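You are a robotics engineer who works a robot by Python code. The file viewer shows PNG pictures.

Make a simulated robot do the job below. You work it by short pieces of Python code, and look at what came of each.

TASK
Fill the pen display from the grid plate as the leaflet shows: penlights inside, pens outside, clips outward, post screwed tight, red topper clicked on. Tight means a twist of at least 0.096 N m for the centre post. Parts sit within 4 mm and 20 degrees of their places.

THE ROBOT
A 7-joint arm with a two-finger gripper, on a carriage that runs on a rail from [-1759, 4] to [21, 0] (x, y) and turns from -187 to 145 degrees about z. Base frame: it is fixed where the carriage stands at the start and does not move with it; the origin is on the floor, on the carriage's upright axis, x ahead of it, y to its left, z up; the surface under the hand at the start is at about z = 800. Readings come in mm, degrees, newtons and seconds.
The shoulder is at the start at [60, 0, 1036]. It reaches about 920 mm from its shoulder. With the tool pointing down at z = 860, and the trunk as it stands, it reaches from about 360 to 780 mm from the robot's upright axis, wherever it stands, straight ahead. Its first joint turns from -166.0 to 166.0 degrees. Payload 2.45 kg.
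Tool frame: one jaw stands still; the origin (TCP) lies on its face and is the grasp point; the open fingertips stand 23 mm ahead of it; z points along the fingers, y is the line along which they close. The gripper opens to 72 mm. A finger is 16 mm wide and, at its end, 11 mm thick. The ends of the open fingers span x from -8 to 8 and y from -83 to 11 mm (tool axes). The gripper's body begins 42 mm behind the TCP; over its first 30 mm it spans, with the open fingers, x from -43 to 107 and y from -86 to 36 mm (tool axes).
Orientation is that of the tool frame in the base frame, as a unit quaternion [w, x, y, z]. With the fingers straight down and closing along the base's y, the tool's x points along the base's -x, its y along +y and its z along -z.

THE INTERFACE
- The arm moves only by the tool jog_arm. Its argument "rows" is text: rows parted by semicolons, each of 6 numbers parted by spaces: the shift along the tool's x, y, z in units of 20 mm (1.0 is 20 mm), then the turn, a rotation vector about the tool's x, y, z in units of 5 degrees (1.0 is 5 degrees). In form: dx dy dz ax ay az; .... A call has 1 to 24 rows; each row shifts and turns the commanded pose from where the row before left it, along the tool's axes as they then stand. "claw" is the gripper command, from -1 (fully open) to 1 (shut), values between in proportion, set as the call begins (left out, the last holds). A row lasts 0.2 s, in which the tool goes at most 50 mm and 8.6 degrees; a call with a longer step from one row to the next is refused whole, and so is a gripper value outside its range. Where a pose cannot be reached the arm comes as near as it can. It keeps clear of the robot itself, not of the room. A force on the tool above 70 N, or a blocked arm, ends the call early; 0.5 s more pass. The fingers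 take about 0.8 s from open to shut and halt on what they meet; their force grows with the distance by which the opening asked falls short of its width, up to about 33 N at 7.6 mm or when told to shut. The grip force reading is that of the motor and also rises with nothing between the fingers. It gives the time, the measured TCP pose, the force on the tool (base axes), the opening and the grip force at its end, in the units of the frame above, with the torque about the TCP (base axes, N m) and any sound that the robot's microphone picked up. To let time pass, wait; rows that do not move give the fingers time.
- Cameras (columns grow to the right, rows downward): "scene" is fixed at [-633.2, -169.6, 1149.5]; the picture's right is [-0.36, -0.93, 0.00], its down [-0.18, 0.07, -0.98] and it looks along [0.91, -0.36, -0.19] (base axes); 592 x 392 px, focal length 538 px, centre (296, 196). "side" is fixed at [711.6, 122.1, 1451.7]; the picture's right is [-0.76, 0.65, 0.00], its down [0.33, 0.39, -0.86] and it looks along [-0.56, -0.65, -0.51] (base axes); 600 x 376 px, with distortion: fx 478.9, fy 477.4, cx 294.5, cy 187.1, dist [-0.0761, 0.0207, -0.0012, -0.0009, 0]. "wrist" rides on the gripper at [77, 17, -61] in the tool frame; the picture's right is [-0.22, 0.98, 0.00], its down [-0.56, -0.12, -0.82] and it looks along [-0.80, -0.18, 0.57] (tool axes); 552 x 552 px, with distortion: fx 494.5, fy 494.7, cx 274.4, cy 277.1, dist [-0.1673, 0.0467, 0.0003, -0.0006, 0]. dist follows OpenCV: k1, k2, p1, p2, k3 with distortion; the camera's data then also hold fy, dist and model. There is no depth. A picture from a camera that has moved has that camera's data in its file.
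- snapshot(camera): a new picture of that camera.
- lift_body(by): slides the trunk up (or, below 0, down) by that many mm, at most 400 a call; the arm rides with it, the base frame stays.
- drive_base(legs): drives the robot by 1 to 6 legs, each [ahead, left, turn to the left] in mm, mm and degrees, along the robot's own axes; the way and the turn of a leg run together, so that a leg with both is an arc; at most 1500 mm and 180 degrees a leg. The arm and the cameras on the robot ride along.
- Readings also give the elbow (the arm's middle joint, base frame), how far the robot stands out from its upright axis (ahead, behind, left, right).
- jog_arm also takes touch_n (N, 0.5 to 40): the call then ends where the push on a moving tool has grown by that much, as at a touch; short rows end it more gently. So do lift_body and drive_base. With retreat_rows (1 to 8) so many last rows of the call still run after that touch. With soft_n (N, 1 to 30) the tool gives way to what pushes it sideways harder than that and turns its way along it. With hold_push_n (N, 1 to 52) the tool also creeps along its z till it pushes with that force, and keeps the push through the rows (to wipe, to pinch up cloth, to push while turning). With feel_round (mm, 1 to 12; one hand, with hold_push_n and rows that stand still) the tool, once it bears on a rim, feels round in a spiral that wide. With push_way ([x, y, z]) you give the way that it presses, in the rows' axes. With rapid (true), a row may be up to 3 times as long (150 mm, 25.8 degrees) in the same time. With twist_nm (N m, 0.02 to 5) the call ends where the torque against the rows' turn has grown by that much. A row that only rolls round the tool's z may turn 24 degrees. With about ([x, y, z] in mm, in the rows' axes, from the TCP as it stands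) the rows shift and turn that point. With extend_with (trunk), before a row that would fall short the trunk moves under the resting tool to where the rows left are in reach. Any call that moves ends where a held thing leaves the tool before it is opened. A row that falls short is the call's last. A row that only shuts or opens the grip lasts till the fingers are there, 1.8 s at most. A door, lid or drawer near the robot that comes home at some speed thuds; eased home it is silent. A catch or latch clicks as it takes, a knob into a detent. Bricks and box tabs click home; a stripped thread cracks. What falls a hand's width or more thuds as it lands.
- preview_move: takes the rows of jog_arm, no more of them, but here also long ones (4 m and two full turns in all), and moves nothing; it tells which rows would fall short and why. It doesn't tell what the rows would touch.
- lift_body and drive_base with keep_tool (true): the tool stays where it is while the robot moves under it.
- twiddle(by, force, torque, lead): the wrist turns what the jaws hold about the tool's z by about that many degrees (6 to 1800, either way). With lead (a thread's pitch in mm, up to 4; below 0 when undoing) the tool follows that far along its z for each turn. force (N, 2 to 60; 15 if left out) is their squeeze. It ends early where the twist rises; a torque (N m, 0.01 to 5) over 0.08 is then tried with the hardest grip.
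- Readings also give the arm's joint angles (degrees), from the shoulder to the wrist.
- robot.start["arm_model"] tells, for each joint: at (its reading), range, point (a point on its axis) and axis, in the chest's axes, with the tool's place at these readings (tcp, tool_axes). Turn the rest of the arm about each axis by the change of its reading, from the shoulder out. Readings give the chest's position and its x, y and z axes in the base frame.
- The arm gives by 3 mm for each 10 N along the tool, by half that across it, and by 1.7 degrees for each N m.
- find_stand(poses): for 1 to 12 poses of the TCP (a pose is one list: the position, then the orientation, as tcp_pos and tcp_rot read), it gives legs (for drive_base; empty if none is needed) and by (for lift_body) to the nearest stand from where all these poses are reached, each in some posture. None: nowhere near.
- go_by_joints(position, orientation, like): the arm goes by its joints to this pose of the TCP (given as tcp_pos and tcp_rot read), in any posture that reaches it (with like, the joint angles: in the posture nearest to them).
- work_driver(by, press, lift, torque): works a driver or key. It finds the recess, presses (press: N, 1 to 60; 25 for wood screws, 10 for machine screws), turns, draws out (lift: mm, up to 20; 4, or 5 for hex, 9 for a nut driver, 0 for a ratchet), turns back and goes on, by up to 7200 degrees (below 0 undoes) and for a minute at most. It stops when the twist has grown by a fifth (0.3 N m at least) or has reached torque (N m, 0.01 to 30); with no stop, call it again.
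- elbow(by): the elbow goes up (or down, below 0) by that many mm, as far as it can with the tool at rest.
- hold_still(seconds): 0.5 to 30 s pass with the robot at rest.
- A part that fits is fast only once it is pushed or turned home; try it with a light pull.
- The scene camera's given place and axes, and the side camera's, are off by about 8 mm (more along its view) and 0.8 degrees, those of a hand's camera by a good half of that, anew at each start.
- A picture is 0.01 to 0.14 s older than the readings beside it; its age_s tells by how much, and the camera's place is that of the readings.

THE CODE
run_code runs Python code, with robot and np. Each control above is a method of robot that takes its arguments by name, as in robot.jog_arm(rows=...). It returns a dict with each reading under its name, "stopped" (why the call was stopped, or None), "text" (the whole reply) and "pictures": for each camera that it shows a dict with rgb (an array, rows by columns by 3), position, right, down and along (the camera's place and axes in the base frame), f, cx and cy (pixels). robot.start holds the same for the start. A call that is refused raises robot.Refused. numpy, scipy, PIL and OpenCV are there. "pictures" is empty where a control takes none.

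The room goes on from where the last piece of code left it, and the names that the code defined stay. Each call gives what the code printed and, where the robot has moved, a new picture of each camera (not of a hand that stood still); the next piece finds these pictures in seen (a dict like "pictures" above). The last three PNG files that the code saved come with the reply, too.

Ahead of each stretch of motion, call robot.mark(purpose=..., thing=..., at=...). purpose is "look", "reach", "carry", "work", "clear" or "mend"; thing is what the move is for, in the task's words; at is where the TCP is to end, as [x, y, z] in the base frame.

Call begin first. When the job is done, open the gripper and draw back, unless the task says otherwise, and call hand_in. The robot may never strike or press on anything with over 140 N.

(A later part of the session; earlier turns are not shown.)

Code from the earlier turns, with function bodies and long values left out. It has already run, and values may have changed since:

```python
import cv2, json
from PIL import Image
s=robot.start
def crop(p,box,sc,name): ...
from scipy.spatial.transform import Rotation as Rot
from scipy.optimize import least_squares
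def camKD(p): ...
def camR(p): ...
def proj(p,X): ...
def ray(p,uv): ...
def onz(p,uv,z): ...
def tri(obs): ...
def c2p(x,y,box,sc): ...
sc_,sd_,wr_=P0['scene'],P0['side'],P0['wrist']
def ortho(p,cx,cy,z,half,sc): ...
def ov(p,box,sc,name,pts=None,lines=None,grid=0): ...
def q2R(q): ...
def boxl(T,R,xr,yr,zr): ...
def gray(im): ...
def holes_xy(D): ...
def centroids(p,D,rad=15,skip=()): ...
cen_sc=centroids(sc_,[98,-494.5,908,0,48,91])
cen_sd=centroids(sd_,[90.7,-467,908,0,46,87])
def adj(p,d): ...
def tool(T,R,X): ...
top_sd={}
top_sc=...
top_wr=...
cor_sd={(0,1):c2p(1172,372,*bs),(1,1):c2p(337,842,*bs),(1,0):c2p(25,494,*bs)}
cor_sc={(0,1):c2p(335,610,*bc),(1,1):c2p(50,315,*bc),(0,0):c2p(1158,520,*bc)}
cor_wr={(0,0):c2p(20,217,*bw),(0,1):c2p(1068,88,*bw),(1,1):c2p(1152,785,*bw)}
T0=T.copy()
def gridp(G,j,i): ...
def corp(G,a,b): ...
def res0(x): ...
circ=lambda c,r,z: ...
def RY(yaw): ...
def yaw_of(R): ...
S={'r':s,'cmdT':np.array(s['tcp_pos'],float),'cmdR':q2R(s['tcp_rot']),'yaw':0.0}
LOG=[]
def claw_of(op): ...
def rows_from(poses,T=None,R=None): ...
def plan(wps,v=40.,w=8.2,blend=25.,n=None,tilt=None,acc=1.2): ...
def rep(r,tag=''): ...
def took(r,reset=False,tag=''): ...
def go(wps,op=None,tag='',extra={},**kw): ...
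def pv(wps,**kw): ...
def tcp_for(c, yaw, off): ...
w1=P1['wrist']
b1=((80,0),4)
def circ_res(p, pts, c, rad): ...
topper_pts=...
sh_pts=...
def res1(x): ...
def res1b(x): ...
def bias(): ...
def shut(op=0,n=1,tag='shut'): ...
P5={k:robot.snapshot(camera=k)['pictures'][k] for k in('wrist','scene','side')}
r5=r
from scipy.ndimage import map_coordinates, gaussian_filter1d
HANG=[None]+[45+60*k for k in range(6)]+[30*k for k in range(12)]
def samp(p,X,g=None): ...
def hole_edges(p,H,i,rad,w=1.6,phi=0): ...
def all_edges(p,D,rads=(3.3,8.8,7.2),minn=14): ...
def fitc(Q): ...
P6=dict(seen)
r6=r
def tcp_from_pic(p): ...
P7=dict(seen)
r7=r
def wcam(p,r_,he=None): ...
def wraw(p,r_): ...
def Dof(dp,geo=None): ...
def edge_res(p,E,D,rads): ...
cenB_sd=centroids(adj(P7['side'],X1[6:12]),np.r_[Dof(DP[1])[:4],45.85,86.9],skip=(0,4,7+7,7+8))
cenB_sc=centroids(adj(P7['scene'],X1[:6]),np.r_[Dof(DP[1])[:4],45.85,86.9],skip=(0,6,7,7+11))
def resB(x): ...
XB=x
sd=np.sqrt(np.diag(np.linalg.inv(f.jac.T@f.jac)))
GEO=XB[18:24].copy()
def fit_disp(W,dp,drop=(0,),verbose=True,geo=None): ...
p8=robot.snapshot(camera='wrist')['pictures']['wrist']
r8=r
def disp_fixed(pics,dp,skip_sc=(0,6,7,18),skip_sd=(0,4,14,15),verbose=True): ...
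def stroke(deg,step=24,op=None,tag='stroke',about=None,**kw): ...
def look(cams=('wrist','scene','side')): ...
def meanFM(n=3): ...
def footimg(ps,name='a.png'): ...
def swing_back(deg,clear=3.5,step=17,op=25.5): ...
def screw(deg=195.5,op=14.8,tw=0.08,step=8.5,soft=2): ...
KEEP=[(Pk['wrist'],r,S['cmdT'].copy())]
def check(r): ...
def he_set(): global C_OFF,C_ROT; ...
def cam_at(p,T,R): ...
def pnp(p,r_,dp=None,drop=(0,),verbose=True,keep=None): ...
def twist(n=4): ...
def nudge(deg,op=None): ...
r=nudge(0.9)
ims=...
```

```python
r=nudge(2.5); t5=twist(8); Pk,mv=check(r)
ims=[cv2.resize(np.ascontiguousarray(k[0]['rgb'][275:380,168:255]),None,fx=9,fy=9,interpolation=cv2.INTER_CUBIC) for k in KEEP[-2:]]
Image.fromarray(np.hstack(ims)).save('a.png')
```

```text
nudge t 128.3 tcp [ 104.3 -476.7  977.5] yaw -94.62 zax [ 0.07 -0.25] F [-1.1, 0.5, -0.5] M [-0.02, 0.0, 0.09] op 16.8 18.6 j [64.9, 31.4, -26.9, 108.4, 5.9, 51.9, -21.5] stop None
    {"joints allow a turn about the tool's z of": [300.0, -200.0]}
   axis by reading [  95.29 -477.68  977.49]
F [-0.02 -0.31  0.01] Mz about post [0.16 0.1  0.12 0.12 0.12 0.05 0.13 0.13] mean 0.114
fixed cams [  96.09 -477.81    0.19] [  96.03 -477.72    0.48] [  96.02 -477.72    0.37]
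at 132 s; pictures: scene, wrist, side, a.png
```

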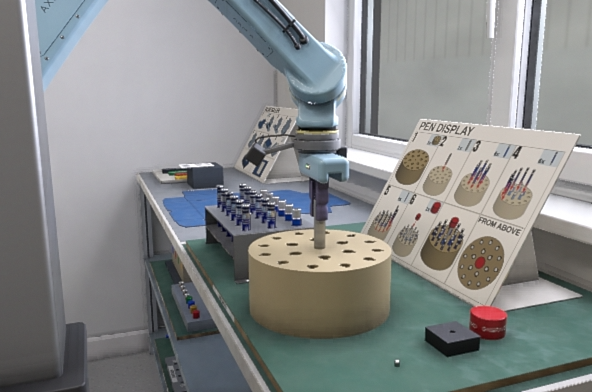

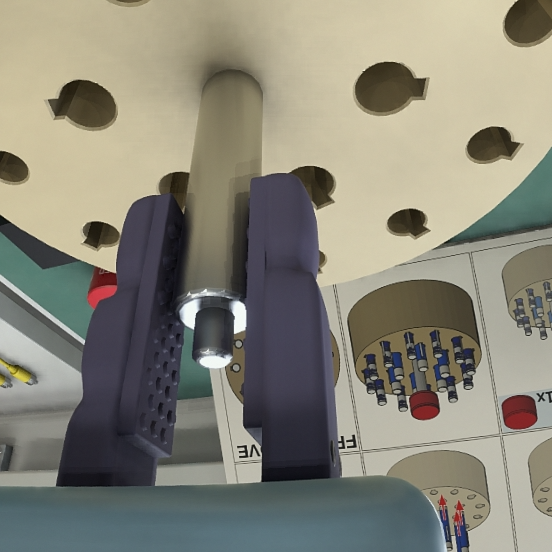

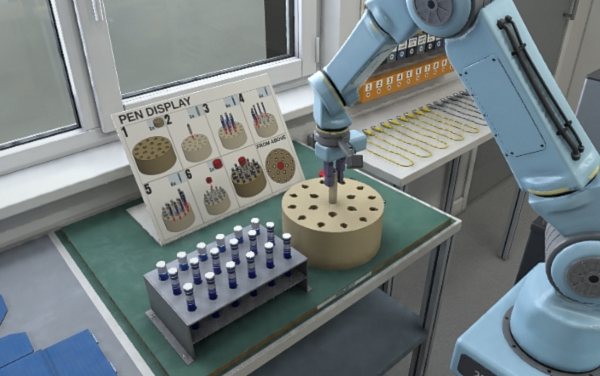

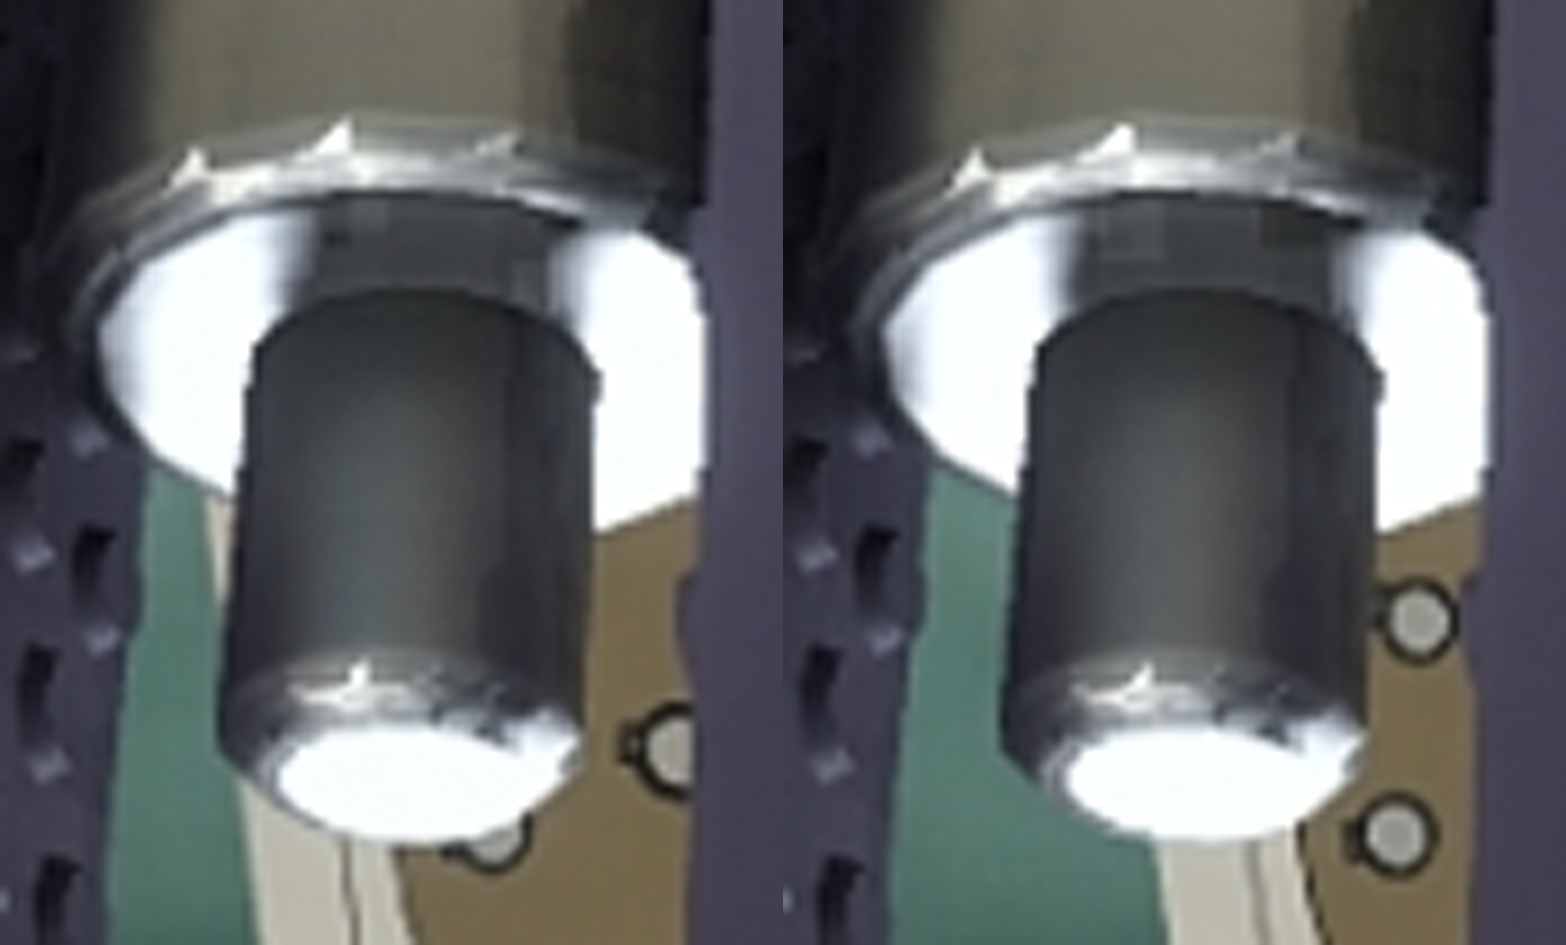

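```python
r=stroke(6,step=1.0,tag='tighten'); t6=twist(10); Pk,mv=check(r)
print([k for q in LOG for k in q if 'sound' in k or 'heard' in k])
```

```text
tighten t 133.8 tcp [ 103.9 -476.6  978.3] yaw -100.46 zax [ 0.06 -0.25] F [0.0, 0.0, -0.3] M [-0.02, 0.04, 0.2] op 16.8 18.8 j [63.7, 31.8, -28.5, 108.3, 7.0, 52.3, -16.9] stop None
    {"joints allow a turn about the tool's z of": [290.0, -210.0]}
   axis by reading [  94.84 -476.66  978.29]
F [ 0.06 -0.48  0.04] Mz about post [0.17 0.15 0.17 0.18 0.19 0.18 0.13 0.17 0.16 0.11] mean 0.157
fixed cams [  96.06 -477.8     0.2 ] [  96.   -477.73    0.47] [  95.99 -477.73    0.36]
[]
at 139 s; pictures: scene, wrist, side
```

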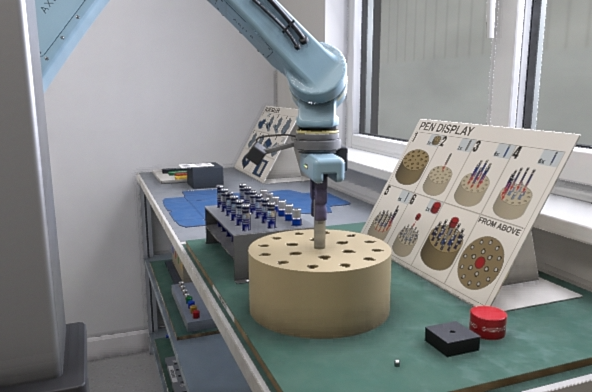

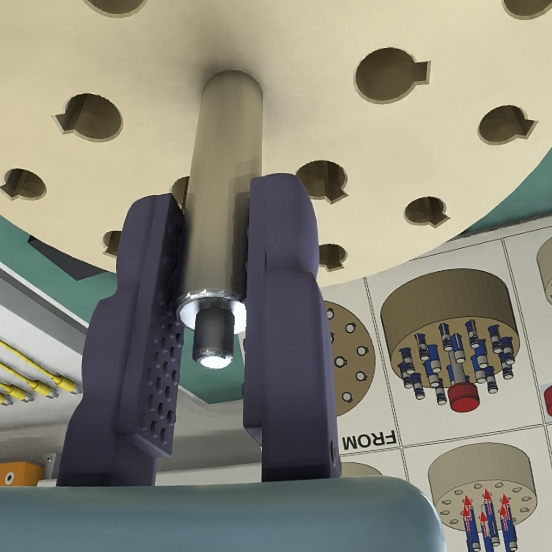

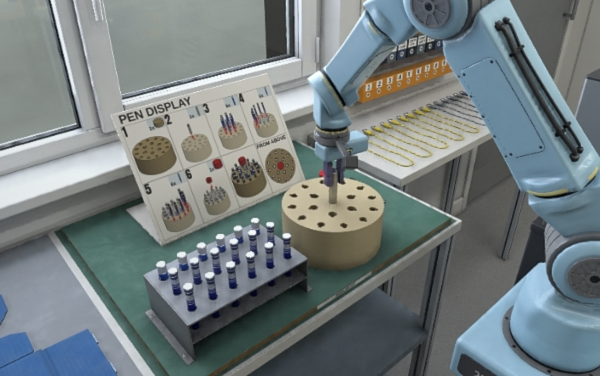

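```python
def prior_pose(p,r_):
    t_,R_=tcp_from_pic(p); return (2*np.array(r_['tcp_pos'])+t_)/3,R_
def raw_at(p,T_,R_):
    q=dict(p); q['position']=T_+R_@(RY(0).T@(wr_['position']-T0)); q['right'],q['down'],q['along']=camR(wr_)@RY(0)@R_.T; return q
views=[(wr_,s,0),(P5['wrist'],r5,0),(P6['wrist'],r6,0),(P7['wrist'],r7,1),(p8,r8,1)]+[(k[0],k[1],1) for k in KEEP[:6]+KEEP[-4:-3]+KEEP[-1:]]
VW=[]
for p,r_,d in views:
    T_,R_=prior_pose(p,r_) if p is not wr_ else (T0,RY(0))
    v=dict(p=raw_at(p,T_,R_),d=d)
    dp=XB[34+3*d:37+3*d]; Tt,Rt=pnp(p,r_,dp,verbose=False)
    E=all_edges(cam_at(p,Tt,Rt),Dof(dp),rads=GEO[3:],minn=24)
    if p is not wr_: E.pop(0,None)
    v['E']={i:e for i,e in E.items() if np.abs(circ_res(cam_at(p,Tt,Rt),e,holes_xy(Dof(dp))[i]-[0,0,.7],GEO[3:][0 if i==0 else 1 if i<7 else 2])).max()<1.0}
    VW.append(v)
print([list(v['E']) for v in VW])
NV=len(VW); w1r=raw_at(w1,*prior_pose(w1,LOG[0]))
def resC(x):
    a,b_,he=x[0:6],x[6:12],x[12:18]; geo=x[18:24]; G=x[24:34]; dps=x[34:40].reshape(2,3); rc=x[40:42]; q=x[42:51]; nz=x[51:].reshape(-1,6)
    A,B=adj(sc_,a),adj(sd_,b_); r=[]
    def pt(p,X,uv,sg): r.append(((proj(p,X)-np.array(uv))/sg).ravel())
    for v,n_ in zip(VW,nz): r.append(edge_res(adj(v['p'],he+n_),v['E'],Dof(dps[v['d']],geo),geo[3:])/.45)
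    for p,c,sg,k in((A,cen_sc,.25,0),(B,cen_sd,.2,0),(A,cenB_sc,.25,1),(B,cenB_sd,.2,1)):
        H=holes_xy(np.r_[Dof(dps[k],geo)[:4],rc]); pt(p,H[list(c)],list(c.values()),sg)
    W=adj(VW[0]['p'],he+nz[0])
    for p,c,sg in((A,top_sc,.6),(B,top_sd,.35),(W,top_wr,.6)): pt(p,[gridp(G,*k) for k in c],list(c.values()),sg)
    for p,c,sg in((A,cor_sc,.6),(B,cor_sd,.6),(W,cor_wr,.6)): pt(p,[corp(G,*k) for k in c],list(c.values()),sg)
    pt(A,tool(T0,RY(0),[[8,0,23],[-8,-71.8,23]]),[c2p(427,1056,(240,0),7),c2p(772,1030,(240,0),7)],1.)
    Wt=adj(wr_,he)
    pt(Wt,tool(T0,RY(0),[[8,0,23],[8,-29.8,23],[-8,-29.8,23]]),[c2p(685,714,*b1),c2p(158,812,*b1),c2p(263,968,*b1)],3.)
    W=adj(w1r,he+nz[-1]); px,py,zn,zs,rp=q[:5]; tp=q[5:8]; rt=q[8]
    pt(A,[px,py,zn],c2p(533,143,(380,250),7),.5); pt(B,[px,py,zn],c2p(891,66,(130,140),4),.8); pt(W,[px,py,zn],c2p(536,556,*b1),1.)
    pt(A,[px,py,zs],c2p(530,197,(380,250),7),.5); r.append(circ_res(W,sh_pts,[px,py,zs],rp)/.3)
    pt(A,tp,c2p(760,441,(380,250),7),.5); pt(B,tp,c2p(793,130,(130,140),4),.8); r.append(circ_res(W,topper_pts,tp,rt)/.4)
    r.append((q[:2]-[-83.0,-591.3])/.5); r.append((G[2:4]-[40,48])/.05)
    r+=[a/[5,5,9,.5,.5,.5],b_/[5,5,9,.5,.5,.5],he/[4,4,4,.3,.3,.3],(nz/[.6,.6,.6,.08,.08,.08]).ravel()]
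    return np.concatenate(r)
f=least_squares(resC,np.r_[XB[:42],XB[72:81],np.zeros(6*(NV+1))],loss='soft_l1',max_nfev=30); x=XC=f.x
sd=np.sqrt(np.diag(np.linalg.inv(f.jac.T@f.jac)))
print(np.sqrt(np.mean(f.fun**2)));print(x[:18].reshape(3,6),sd[12:18]);print(x[18:24],sd[18:24]);print(x[24:34],sd[24:34]);print(x[34:42],sd[34:42]);print(x[42:51]);print(x[51:].reshape(-1,6))
```

```text
[[0, 1, 2, 3, 4, 5, 6, 9, 10, 11, 14, 15, 16, 17, 18], [1, 8, 16], [1, 8, 9, 16], [11, 12, 14, 16], [2, 16], [1, 5, 9], [1, 4, 10, 13, 14, 15], [1, 9], [1, 10, 13, 14, 15], [1, 9, 16], [1, 4, 10, 13, 14, 15], [], [3, 17]]
Traceback (most recent call last):
  File "code45", line 38, in <module>
    f=least_squares(resC,np.r_[XB[:42],XB[72:81],np.zeros(6*(NV+1))],loss='soft_l1',max_nfev=30); x=XC=f.x
  File "code45", line 22, in resC
    for v,n_ in zip(VW,nz): r.append(edge_res(adj(v['p'],he+n_),v['E'],Dof(dps[v['d']],geo),geo[3:])/.45)
                                     ~~~~~~~~^^^^^^^^^^^^^^^^^^^^^^^^^^^^^^^^^^^^^^^^^^^^^^^^^^^^^^^
  File "code25", line 13, in edge_res
    return np.concatenate(out)
           ~~~~~~~~~~~~~~^^^^^
ValueError: need at least one array to concatenate
at 139 s; pictures: none, as the robot has not moved
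```

```python
def hole_edges(p,H,i,rad,w=1.6,phi=0):
    im=p['rgb'].astype(np.float32); g=gray(p['rgb']); rb=im[...,0]-im[...,2]
    out=[]; rr=np.arange(rad-w-1,rad+w+1.8,.1)
    an=[a for a in np.arange(0,360,10) if not(i and abs((a-HANG[i]-phi+180)%360-180)<38)]
    d=np.stack([np.cos(np.radians(an)),np.sin(np.radians(an)),np.zeros(len(an))],1)
    X=H[i]+[0,0,-.7]+rr[None,:,None]*d[:,None,:]; V=samp(p,X,g); RB=samp(p,X[:,[0,-1]],rb)
    for v,q,dd in zip(V,RB,d):
        if np.isnan(v).any() or v[-1]<130 or q.min()<6: continue
        bg=v[-4:].mean()
        if v[:6].mean()>.52*bg: continue
        ks=np.nonzero(v<.58*bg)[0]; k=ks[-1]
        if k<6 or k>len(rr)-10: continue
        lo=v[max(k-9,0):k-3].mean(); th=min(lo+.17*bg,.62*bg)
        ks=np.nonzero(v[:k+8]<th)[0]
        if len(ks)==0: continue
        k=ks[-1]
        if k>=len(rr)-1: continue
        r_=rr[k]+.1*np.clip((th-v[k])/(v[k+1]-v[k]+1e-6),0,1)
        out.append(proj(p,H[i]+[0,0,-.7]+r_*dd)[0])
    return np.array(out)
VW=[]
for p,r_,d in views:
    T_,R_=prior_pose(p,r_) if p is not wr_ else (T0,RY(0))
    v=dict(p=raw_at(p,T_,R_),d=d)
    dp=XB[34+3*d:37+3*d]; Tt,Rt=pnp(p,r_,dp,verbose=False); W=cam_at(p,Tt,Rt)
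    E=all_edges(W,Dof(dp),rads=GEO[3:],minn=22)
    if p is not wr_: E.pop(0,None)
    st={i:fitc(onz(W,e,GEO[0]-.7)) for i,e in E.items()}
    print({i:'%.2f/%.2f'%(q[1],q[2]) for i,q in st.items()})
    v['E']={i:e for i,e in E.items() if st[i][2]<.25}
    if v['E']: VW.append(v)
NV=len(VW)
f=least_squares(resC,np.r_[XB[:42],XB[72:81],np.zeros(6*(NV+1))],loss='soft_l1',max_nfev=30); x=XC=f.x
sd=np.sqrt(np.diag(np.linalg.inv(f.jac.T@f.jac)))
print(np.sqrt(np.mean(f.fun**2)));print(x[:18].reshape(3,6),sd[12:18]);print(x[18:24],sd[18:24]);print(x[24:34],sd[24:34]);print(x[34:42],sd[34:42]);print(x[42:51]);print(x[51:].reshape(-1,6))
```

```text
{0: '3.50/0.19', 1: '8.58/0.20', 2: '8.63/0.12', 3: '8.69/0.09', 4: '8.69/0.13', 5: '8.59/0.11', 6: '8.72/0.13', 7: '7.35/0.21', 9: '7.18/0.16', 10: '7.24/0.20', 11: '7.29/0.11', 14: '7.28/0.07', 15: '7.29/0.09', 16: '7.23/0.11', 17: '7.25/0.18', 18: '7.29/0.13'}
{1: '8.73/0.05', 4: '8.80/0.19', 6: '8.82/0.19', 7: '7.31/0.09', 8: '7.24/0.06', 15: '7.33/0.06', 16: '7.25/0.07'}
{1: '8.71/0.05', 4: '8.74/0.05', 7: '7.28/0.10', 8: '7.23/0.05', 9: '7.34/0.04', 16: '7.27/0.09'}
{4: '8.71/0.07', 11: '7.28/0.05', 12: '7.26/0.10', 14: '7.29/0.09', 15: '7.30/0.06', 16: '7.36/0.04'}
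{2: '8.70/0.05', 5: '8.72/0.05', 11: '7.21/0.09', 15: '7.26/0.10', 16: '7.30/0.07'}
{1: '8.68/0.07', 4: '8.74/0.04', 5: '8.81/0.20', 8: '7.23/0.10', 9: '7.30/0.06', 16: '7.21/0.07'}
{10: '7.24/0.14', 14: '7.25/0.06', 15: '7.32/0.10'}
{1: '8.70/0.06', 4: '8.77/0.05', 5: '8.77/0.16', 8: '7.25/0.09', 9: '7.29/0.05', 16: '7.26/0.06'}
{2: '8.40/0.30', 10: '7.26/0.14', 14: '7.18/0.12', 15: '7.30/0.07'}
{1: '8.71/0.05', 4: '8.74/0.05', 5: '8.74/0.15', 8: '7.20/0.09', 9: '7.30/0.06', 16: '7.26/0.07'}
{10: '7.27/0.14', 14: '7.23/0.06', 15: '7.30/0.10'}
{3: '8.73/0.04', 6: '8.78/0.05', 7: '7.43/0.23', 14: '7.24/0.10', 17: '7.36/0.24', 18: '7.45/0.24'}
{3: '8.68/0.08', 6: '8.78/0.05', 13: '7.26/0.16', 17: '7.36/0.18', 18: '7.50/0.29'}
0.36283866548805077
[[-7.47 -0.52  3.84 -0.47 -0.35  0.17]
 [ 4.94 -0.73  2.64  0.27 -0.35  0.49]
 [ 4.67 -6.5   0.97 -0.12  0.03  0.32]] [0.37 0.46 0.55 0.05 0.15 0.11]
[907.77  44.88  85.75   3.48   8.72   7.28] [0.59 0.14 0.25 0.08 0.03 0.03]
[ 274.66 -508.25   39.98   48.01  926.94  943.05   -0.04  896.41  123.48   77.65] [0.62 0.69 0.05 0.05 0.7  0.68 0.2  0.79 0.6  0.36]
[  85.56 -475.32   -0.08   95.82 -477.38    0.41   45.78   86.8 ] [0.25 0.22 0.18 0.22 0.21 0.19 0.15 0.17]
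[ -83.23 -591.17  915.6   904.75    9.    -69.95 -660.34  840.8    23.89]
[[-0.28 -0.2   0.09  0.02 -0.03  0.11]
 [ 0.01  0.18 -1.11  0.01  0.   -0.  ]
 [-0.35  0.11 -0.35 -0.    0.02  0.01]
 [-0.32  0.38 -0.27 -0.02 -0.03  0.03]
 [ 0.46 -0.12 -0.59  0.01  0.03  0.06]
 [-0.09 -0.04 -0.1  -0.01 -0.02  0.05]
 [ 0.37 -0.01  0.05 -0.03  0.05 -0.09]
 [-0.01 -0.18  0.67  0.01 -0.01  0.02]
 [-0.12 -0.06  0.09 -0.02  0.02 -0.09]
 [ 0.11  0.05  0.97 -0.01  0.02 -0.02]
 [-0.15  0.46  0.17 -0.06  0.02 -0.16]
 [-0.08 -0.43 -0.08  0.08 -0.06  0.03]
 [ 0.38 -0.19  0.1   0.04 -0.    0.01]
 [-0.11  0.41  0.11 -0.01 -0.02 -0.02]]
at 139 s; pictures: none, as the robot has not moved
```

```python
HE=XC[12:18].copy(); CA,CB=XC[:6].copy(),XC[6:12].copy(); GEO=XC[18:24].copy(); GR=XC[24:34].copy(); DPn=XC[37:40].copy(); RC=XC[40:42].copy(); TOP=XC[47:51].copy()
A,B=adj(sc_,CA),adj(sd_,CB); he_set()
Tt,Rt=pnp(KEEP[-1][0],KEEP[-1][1]); S['cmdT'],S['cmdR']=Tt.copy(),Rt.copy(); S['yaw']=yaw_of(Rt)
ANCH=[]
def go2(wps,op=None,lead=0,tag='',extra={},**kw):
    poses,out=plan(wps,**kw); poses=[(S['cmdT'].copy(),S['cmdR'].copy())]*lead+poses; assert len(poses)<=24,len(poses)
    a=dict(rows=rows_from(poses),**extra)
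    if op is not None: a['claw']=claw_of(op)
    r=robot.jog_arm(**a)
    S['cmdT'],S['cmdR']=np.array(poses[-1][0]),poses[-1][1]; S['yaw']=out[-1,3]
    S['r']=r; LOG.append(r); rep(r,tag+'[%d rows]'%len(poses)); print('    reading-cmd',np.array(r['tcp_pos'])-S['cmdT'])
    return r
g0=gridp(GR,0,0); xy=tcp_for(g0,-90,11); c=S['cmdT']; yw=S['yaw']; o=c+S['cmdR']@[0,3.5,0]
robot.mark(purpose='reach',thing='penlight',at=[*xy,931])
r=go2([[o[0],o[1],c[2]+4,yw],[o[0],o[1],1050,yw],[*xy,1030,-90],[*xy,964,-90]],op=26,lead=1,blend=[3,28,55],v=35)
Pk=look(); W=cam_at(Pk['wrist'],S['cmdT'],S['cmdR'])
t_,R_=tcp_from_pic(Pk['wrist']); print(t_-S['cmdT'],np.degrees(Rot.from_matrix(R_@S['cmdR'].T).as_rotvec()))
ov(W,(100,0,400,300),4,'a.png',lines=[circ(g0,8,g0[2]),circ(g0,8.75,GR[7])])
```

```text
pnp [ 104.53 -477.12  977.67] yaw -100.78 [-0.03 -0.16] corr [ 0.63 -0.52 -0.63  0.04 -0.01 -0.02] [3, 6, 13, 17, 18] rms 0.23
[11 rows] t 141.9 tcp [ 285.4 -508.9  962.8] yaw -90.16 zax [-0.08  0.24] F [0.2, 0.3, 0.1] M [0.01, 0.0, -0.02] op 26.0 0.0 j [50.7, 41.2, -24.0, 91.4, 3.5, 60.8, -8.1] stop None
    {"joints allow a turn about the tool's z of": [270.0, -210.0]}
    reading-cmd [-0.26 -0.65 -1.2 ]
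[ 1.25 -0.49 -1.32] [ 0.25  0.05 -0.32]
at 142 s; pictures: scene, wrist, side, a.png
```

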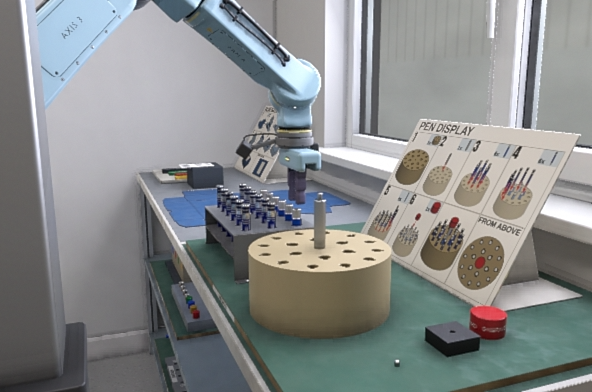

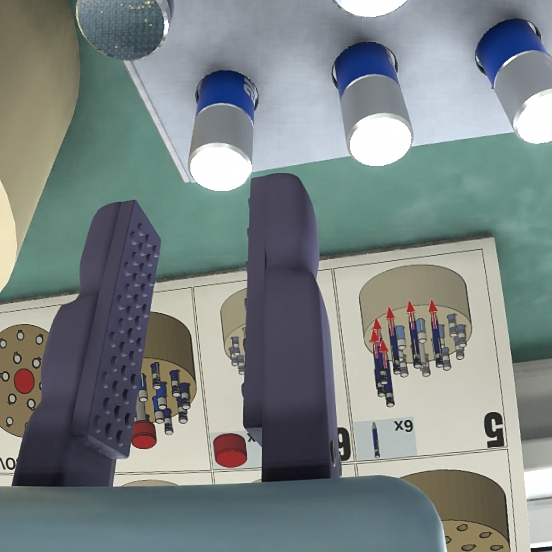

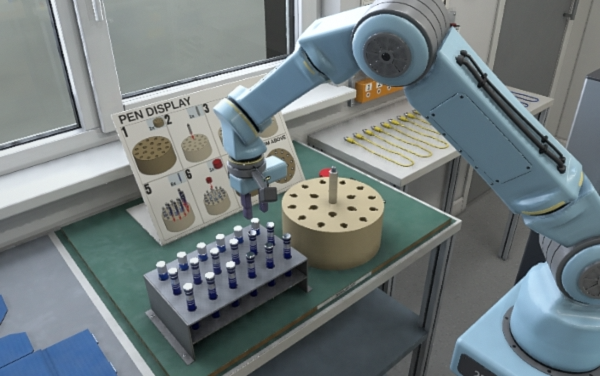

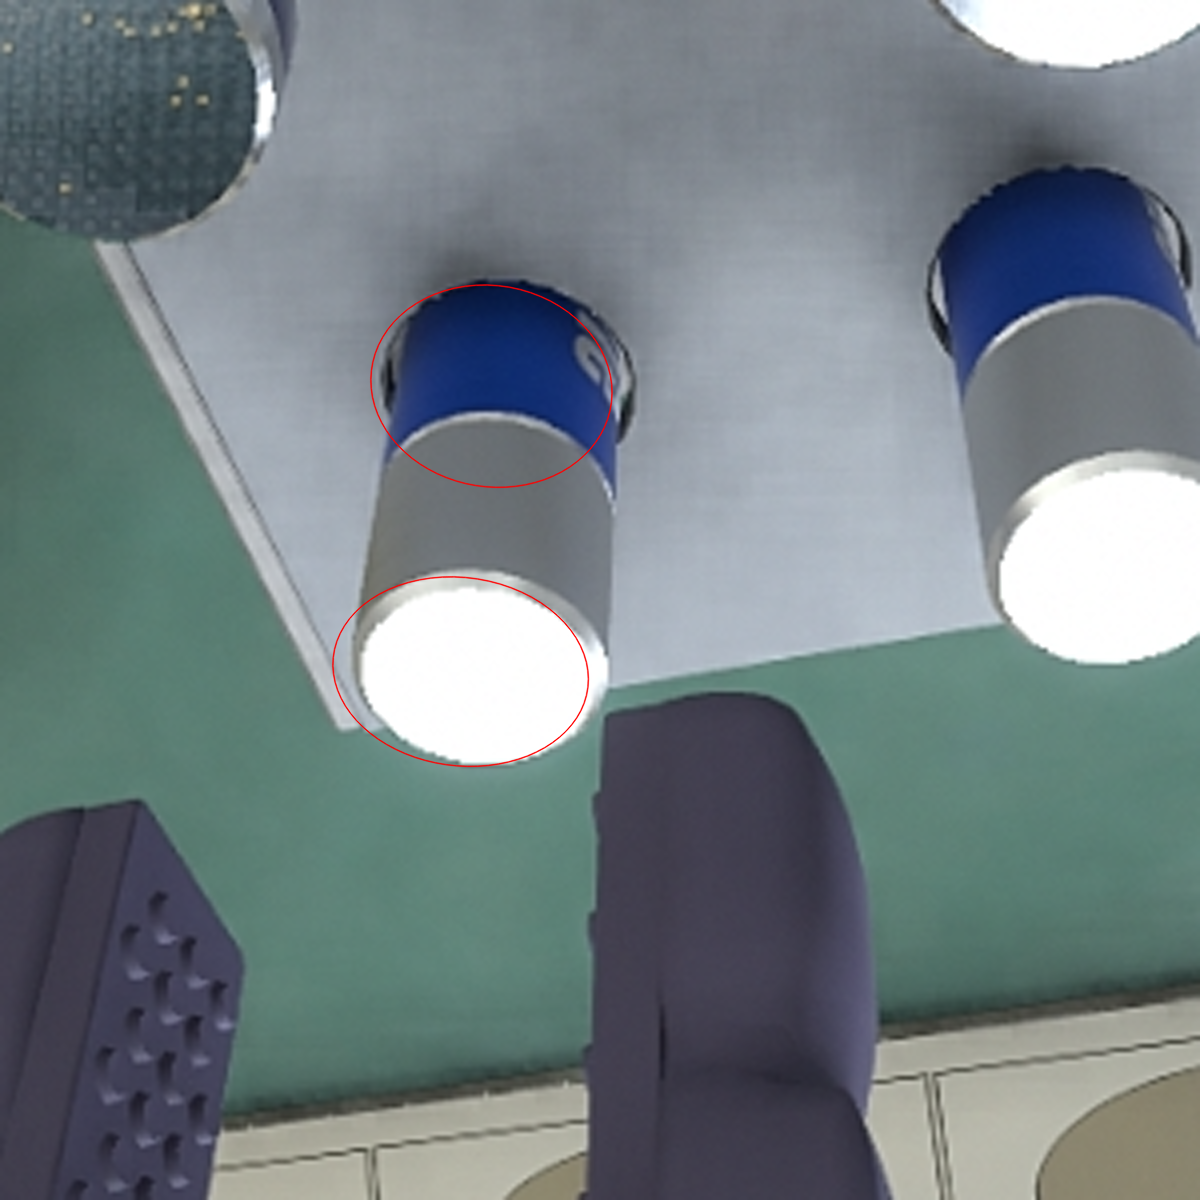

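```python
def reanchor(dT,dw):
    S['cmdT']=S['cmdT']+np.array(dT); S['cmdR']=Rot.from_rotvec(np.radians(dw)).as_matrix()@S['cmdR']
    S['yaw']+=(yaw_of(S['cmdR'])-S['yaw']+180)%360-180
reanchor([0,-.65,-.9],[.24,.06,-.27])
def samp3(p,X):
    uv=proj(p,X.reshape(-1,3)); im=p['rgb'].astype(np.float32)
    return np.stack([map_coordinates(im[...,k],[uv[:,1],uv[:,0]],order=1,cval=np.nan) for k in range(3)],-1).reshape(X.shape[:-1]+(3,))
def edge_along(p,X0_,d,w=1.5,thr=2.0):
    t=np.arange(-w-.5,w+.51,.05); V=samp3(p,X0_[:,None,:]+t[None,:,None]*d[:,None,:]); out=[]
    for v,x0,dd in zip(V,X0_,d):
        if np.isnan(v).any(): continue
        g=np.linalg.norm(gaussian_filter1d(v,3,axis=0,order=1),axis=1); g[:10]=0; g[-10:]=0; k=np.argmax(g)
        if g[k]<thr*.3 or k<=10 or k>=len(t)-11: continue
        out.append(proj(p,x0+t[k]*dd)[0])
    return np.array(out).reshape(-1,2)
def cyl_edges(p,c,ztop,rad,zs,w=1.5,far=(-70,70)):
    c=np.array(c[:2],float); v=c-p['position'][:2]; L=np.linalg.norm(v); a0=np.arctan2(v[1],v[0]); da=np.arccos(-rad/L)
    E={}
    an=a0+np.radians(np.arange(far[0],far[1]+1,10)); d=np.c_[np.cos(an),np.sin(an),0*an]
    E['far']=edge_along(p,np.r_[c,ztop]+(rad-.5)*d,d,w)
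    for nm,sg in(('l',1),('r',-1)):
        d=np.tile([np.cos(a0+sg*da),np.sin(a0+sg*da),0],(len(zs),1))
        E[nm]=edge_along(p,np.c_[np.tile(c,(len(zs),1)),zs]+rad*d,d,w)
    return E
def cyl_res(p,E,c,ztop,rad,ch=.6):
    o=[]
    if len(E['far']): o.append(circ_res(p,E['far'],[c[0],c[1],ztop],rad-ch))
    for nm in 'lr':
        if len(E[nm]):
            d=ray(p,E[nm])[:,:2]; d/=np.linalg.norm(d,axis=1,keepdims=True); v=np.array(c[:2])-p['position'][:2]
            o.append(abs(d[:,0]*v[1]-d[:,1]*v[0])-rad)
    return np.concatenate(o) if o else np.zeros(0)
PH0=Pk; W=cam_at(Pk['wrist'],S['cmdT'],S['cmdR'])
x=np.array([g0[0]+1.3,g0[1]-.5,926.5,7.9])
for it in range(2):
    Es=[cyl_edges(W,x[:2]+[40*i,0],x[2],x[3],np.arange(910,925,1.5),w=1.2) for i in range(3)]
    f=least_squares(lambda x:np.concatenate([cyl_res(W,E,x[:2]+[40*i,0],x[2],x[3]) for i,E in enumerate(Es)]),x,loss='soft_l1',f_scale=.1); x=f.x
print(x,np.sqrt(np.mean(f.fun**2)),np.median(abs(f.fun)))
im=cv2.resize(W['rgb'][:220,150:],None,fx=3.5,fy=3.5,interpolation=cv2.INTER_CUBIC)
for E in Es:
    for e in E.values():
        for q in e: cv2.circle(im,tuple(((q-[150,0]+.5)*3.5-.5).round().astype(int)),2,(255,0,0),-1)
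Image.fromarray(im).save('a.png')
```

```text
[ 275.72 -509.02  926.28    8.05] 0.13327738476651252 0.03810650786391534
at 142 s; pictures: a.png
```

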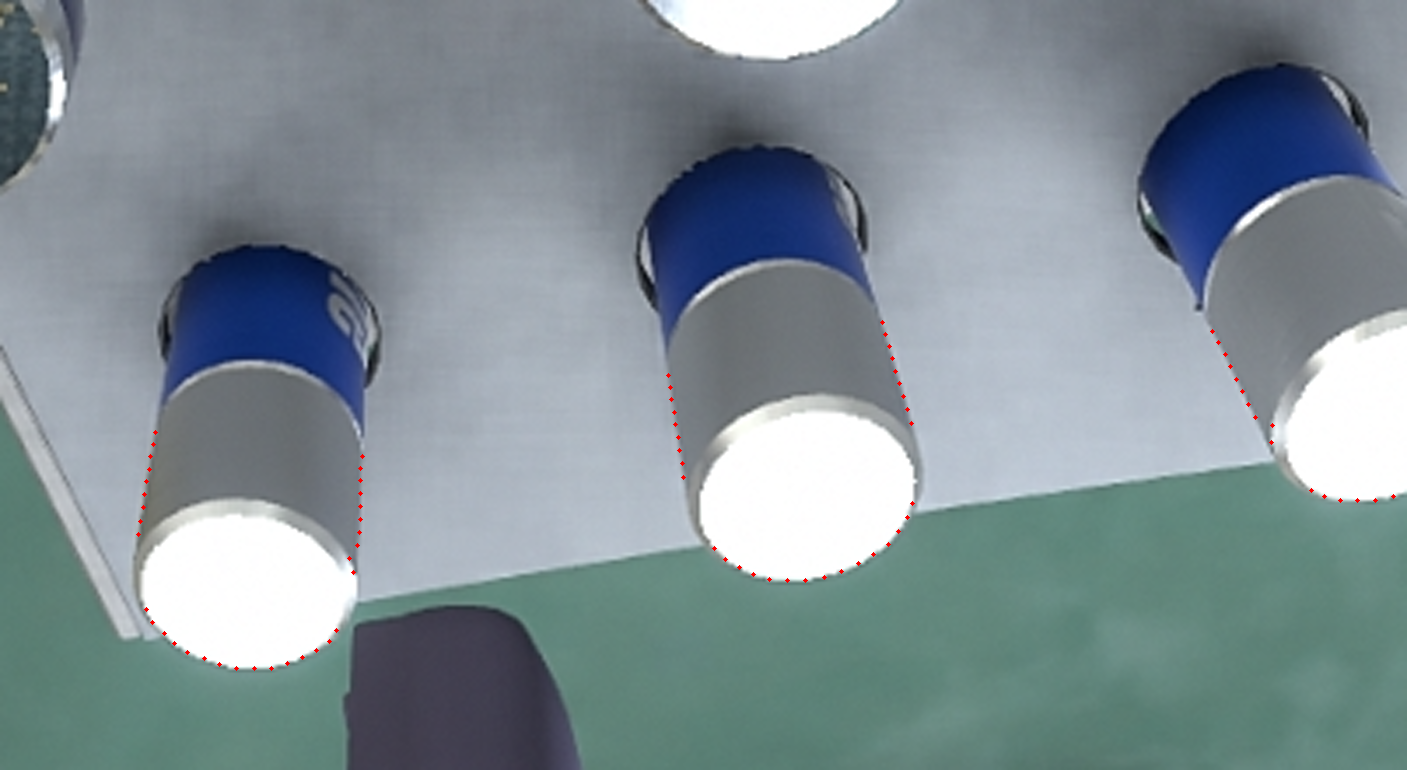

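```python
GR[0],GR[1]=x[0],x[1]; dz=x[2]-GR[4]; GR[4]+=dz; GR[5]+=dz; GR[7]+=dz; GR[6]=0.0
g0=gridp(GR,0,0); zg=g0[2]+23-22
a1=tcp_for(g0,-90,10.8); a2=tcp_for(g0,-90,8.3)
r=go2([[*a1,950,-90],[*a1,zg+3,-90],[*a2,zg,-90]],v=16,blend=[5,3])
Pa=look()
r=shut(11)
Pb=look()
W=cam_at(Pb['wrist'],S['cmdT'],S['cmdR'])
a=ov(cam_at(Pa['wrist'],S['cmdT'],S['cmdR']),(130,100,330,340),3.5,'a.png',lines=[circ(g0,8,g0[2])]); b_=ov(W,(130,100,330,340),3.5,'a.png',lines=[circ(g0,8,g0[2])])
Image.fromarray(np.hstack([a,b_])).save('a.png')
```

```text
[4 rows] t 142.9 tcp [ 285.2 -509.1  927.6] yaw -90.16 zax [-0.   -0.32] F [-0.5, -0.8, -0.2] M [0.02, -0.04, 0.02] op 26.0 0.0 j [51.5, 43.9, -22.8, 93.3, 7.1, 54.6, -7.7] stop None
    {"joints allow a turn about the tool's z of": [270.0, -210.0]}
    reading-cmd [ 1.18 -0.08  0.32]
shut t 143.7 tcp [ 284.8 -509.   927.7] yaw -90.16 zax [-0.   -0.32] F [-1.3, 0.3, -0.2] M [0.03, 0.02, 0.02] op 15.3 16.4 j [51.5, 43.9, -22.8, 93.3, 7.0, 54.6, -7.7] stop None
    {'mean force': [-0.55, 0.07, 0.27], "joints allow a turn about the tool's z of": [270.0, -210.0]}
at 144 s; pictures: scene, wrist, side, a.png
```

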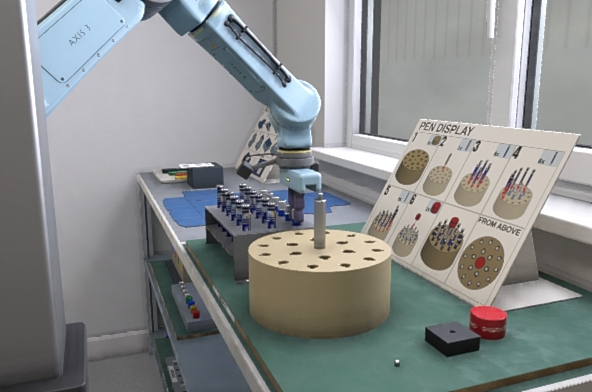

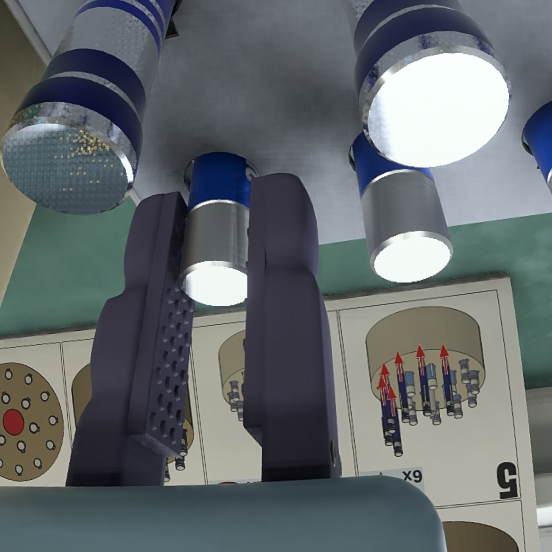

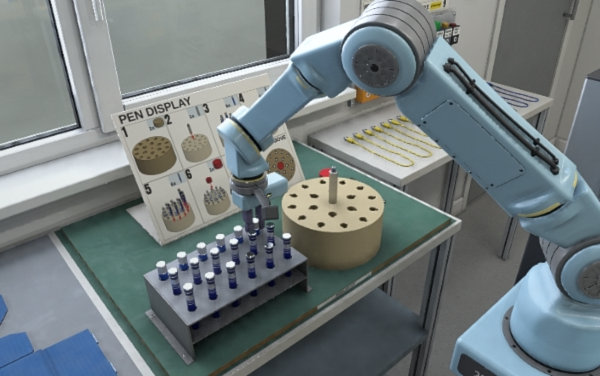

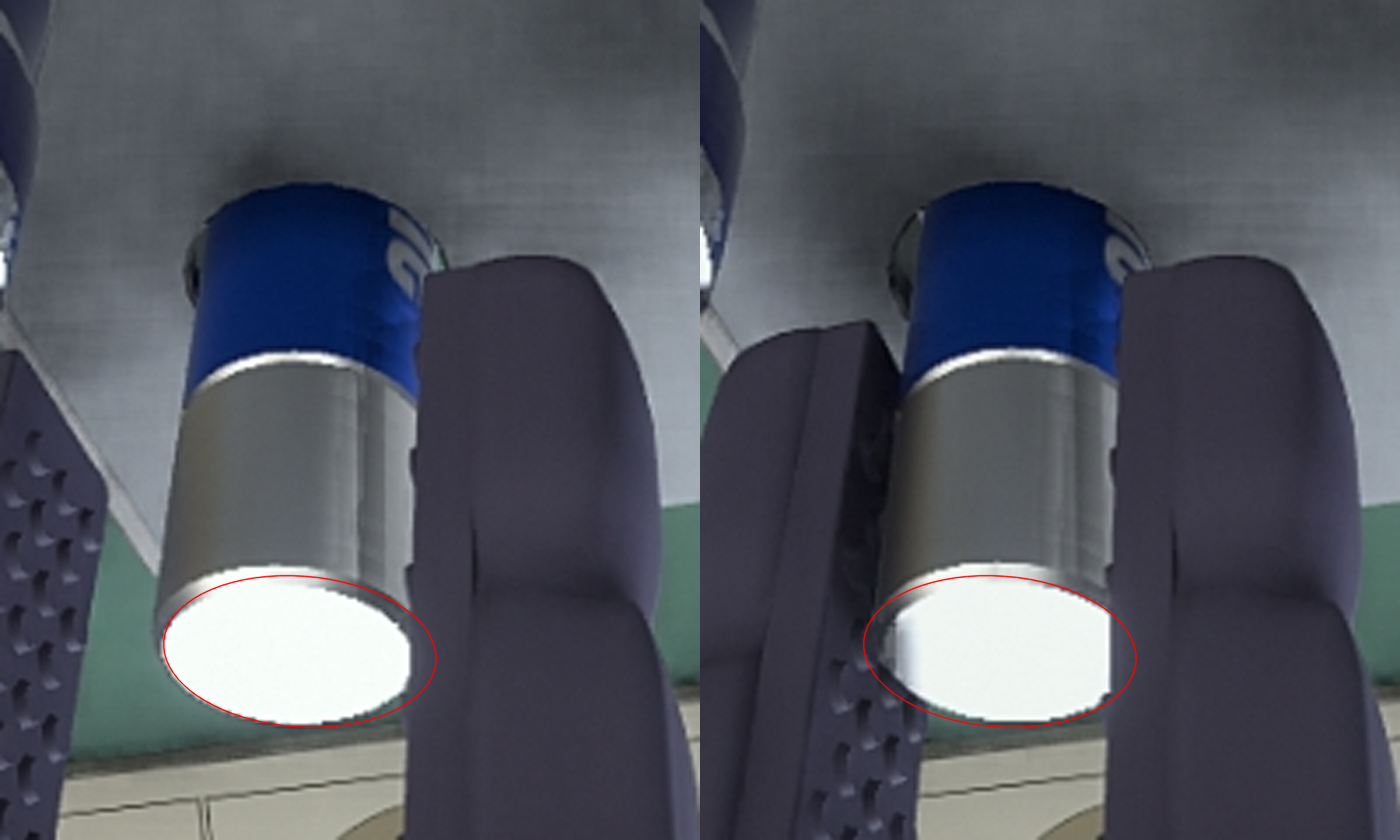

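```python
def hole_of(i): return holes_xy(Dof(DPn))[i]
def wrap(a): return (a+180)%360-180
i=6; h=hole_of(i); th=HANG[i]+DPn[2]; yw=-90+wrap(th+90); print(h,yw)
c=S['cmdT']; xy=tcp_for(h,yw,7.7)
robot.mark(purpose='carry',thing='penlight',at=[*xy,938.5])
r=go2([[c[0],c[1],1075,-90],[*xy,1075,yw],[*xy,1039,yw]],v=35,blend=[48,30])
Pk=look()
Tt,Rt=pnp(Pk['wrist'],r); print(Tt-S['cmdT'],np.degrees(Rot.from_matrix(Rt@S['cmdR'].T).as_rotvec()))
ov(adj(Pk['scene'],CA),(280,120,370,265),7,'a.png')
ov(adj(Pk['side'],CB),(280,110,370,235),7,'b.png')
```

```text
[ 139.25 -488.68  907.77] -14.587145958379097
[15 rows] t 147.1 tcp [ 139.6 -481.9 1039.5] yaw -14.48 zax [ 0.23 -0.03] F [0.1, 0.4, -1.6] M [-0.01, 0.0, -0.02] op 14.9 16.1 j [73.2, 25.4, -9.8, 102.3, -11.2, 61.7, -87.6] stop None
    {"joints allow a turn about the tool's z of": [360.0, -120.0]}
    reading-cmd [-1.59 -0.67  0.5 ]
pnp [ 140.64 -481.16 1038.92] yaw -14.60 [0.21 0.07] corr [ 1.04  0.74 -0.58  0.02 -0.02 -0.  ] [7, 17] rms 0.13
[-0.55  0.07 -0.08] [ 0.07 -0.21 -0.01]
at 147 s; pictures: scene, wrist, side, a.png, b.png
```

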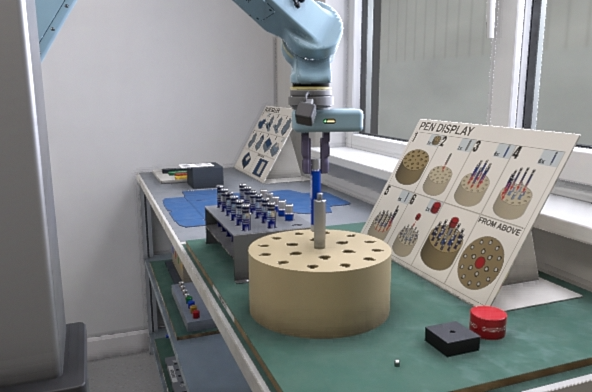

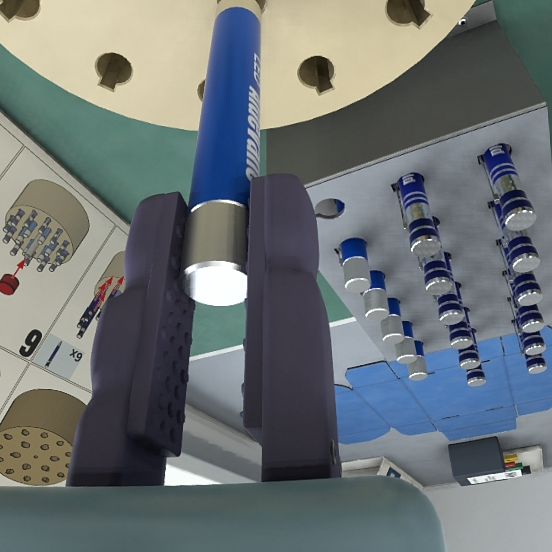

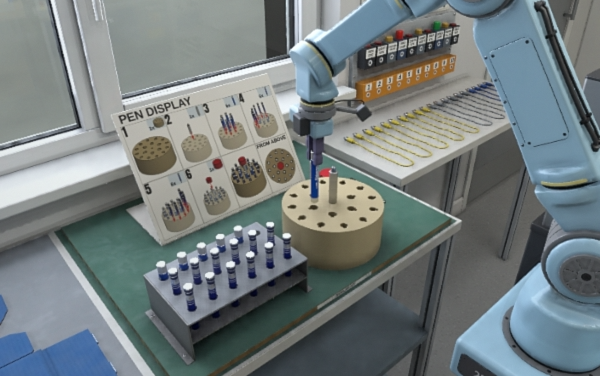

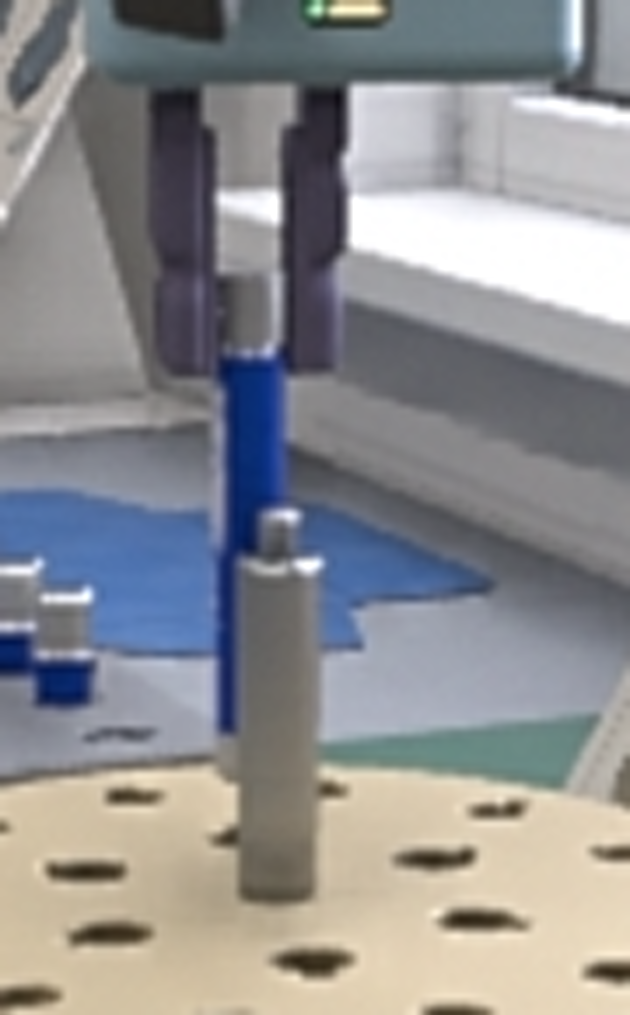

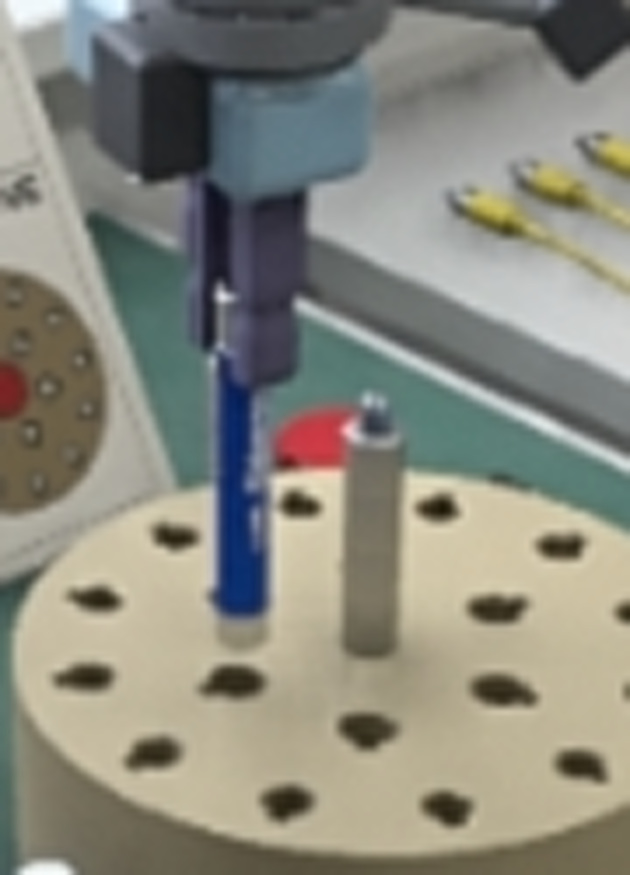

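```python
W=cam_at(Pk['wrist'],Tt,Rt); Bc=adj(Pk['side'],CB); Ac=adj(Pk['scene'],CA)
def side_offsets(p,top,tip,rad,fr,w):
    """lateral offset (mm) of each silhouette edge from the model's, along the axis"""
    out=[]
    for f_ in fr:
        c=top+(tip-top)*f_; v=(c-p['position'])[:2]; L=np.linalg.norm(v); a0=np.arctan2(v[1],v[0]); da=np.arccos(-rad/L); o=[]
        for sg in(1,-1):
            d=np.array([[np.cos(a0+sg*da),np.sin(a0+sg*da),0]]); t=np.arange(-w-1,w+1.01,.05)
            V=samp3(p,(c+rad*d)[:,None,:]+t[None,:,None]*d[:,None,:])[0]
            if np.isnan(V).any(): o.append(np.nan); continue
            g=np.linalg.norm(gaussian_filter1d(V,max(3,w*4),axis=0,order=1),axis=1); g[:20]=0; g[-20:]=0; o.append(t[np.argmax(g)])
        out.append(o)
    return np.array(out)
top=Tt+Rt@[0,-7.7,1]; tip=Tt+Rt@[0,-7.7,115]
print('model tip',tip,'hole',h)
fr=np.arange(.25,.9,.06)
for nm,p,w_ in(('wrist',W,1.5),('side',Bc,3),('scene',Ac,2.5)):
    o=side_offsets(p,top,tip,8,fr,w_); print(nm,'\n',o.T)
L=[circ(tip,8,tip[2]),circ(h,8.7,h[2]),circ(top,8,top[2])]
ov(W,(170,0,310,320),3.5,'a.png',lines=L); ov(Bc,(295,140,335,215),14,'b.png',lines=L); ov(Ac,(300,150,335,250),11,'c.png',lines=L)
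```

```text
model tip [ 139.13 -488.48  923.9 ] hole [ 139.25 -488.68  907.77]
wrist 
 [[ 1.15 -1.4  -1.5  -0.1  -0.25 -0.5  -0.5  -0.5  -0.6  -0.65 -0.7 ]
 [ 0.25  0.3   0.15  0.4   0.45  1.5   0.75  0.6   0.65  0.7   0.75]]
side 
 [[-1.35 -1.5  -1.55 -1.65 -1.7  -1.6  -1.6  -1.65 -1.7  -1.8  -1.75]
 [ 2.8  -2.95  2.85  1.3   1.5   1.3  -0.25  1.55  1.55  0.4   0.35]]
scene 
 [[-2.2  -2.3  -2.25 -2.3  -2.3  -2.25 -0.8  -0.85 -0.8  -0.85 -0.9 ]
 [-0.1  -0.1   0.4  -2.4   2.5   0.5   2.5   2.5   2.5   2.45  2.5 ]]
at 147 s; pictures: a.png, b.png, c.png
```

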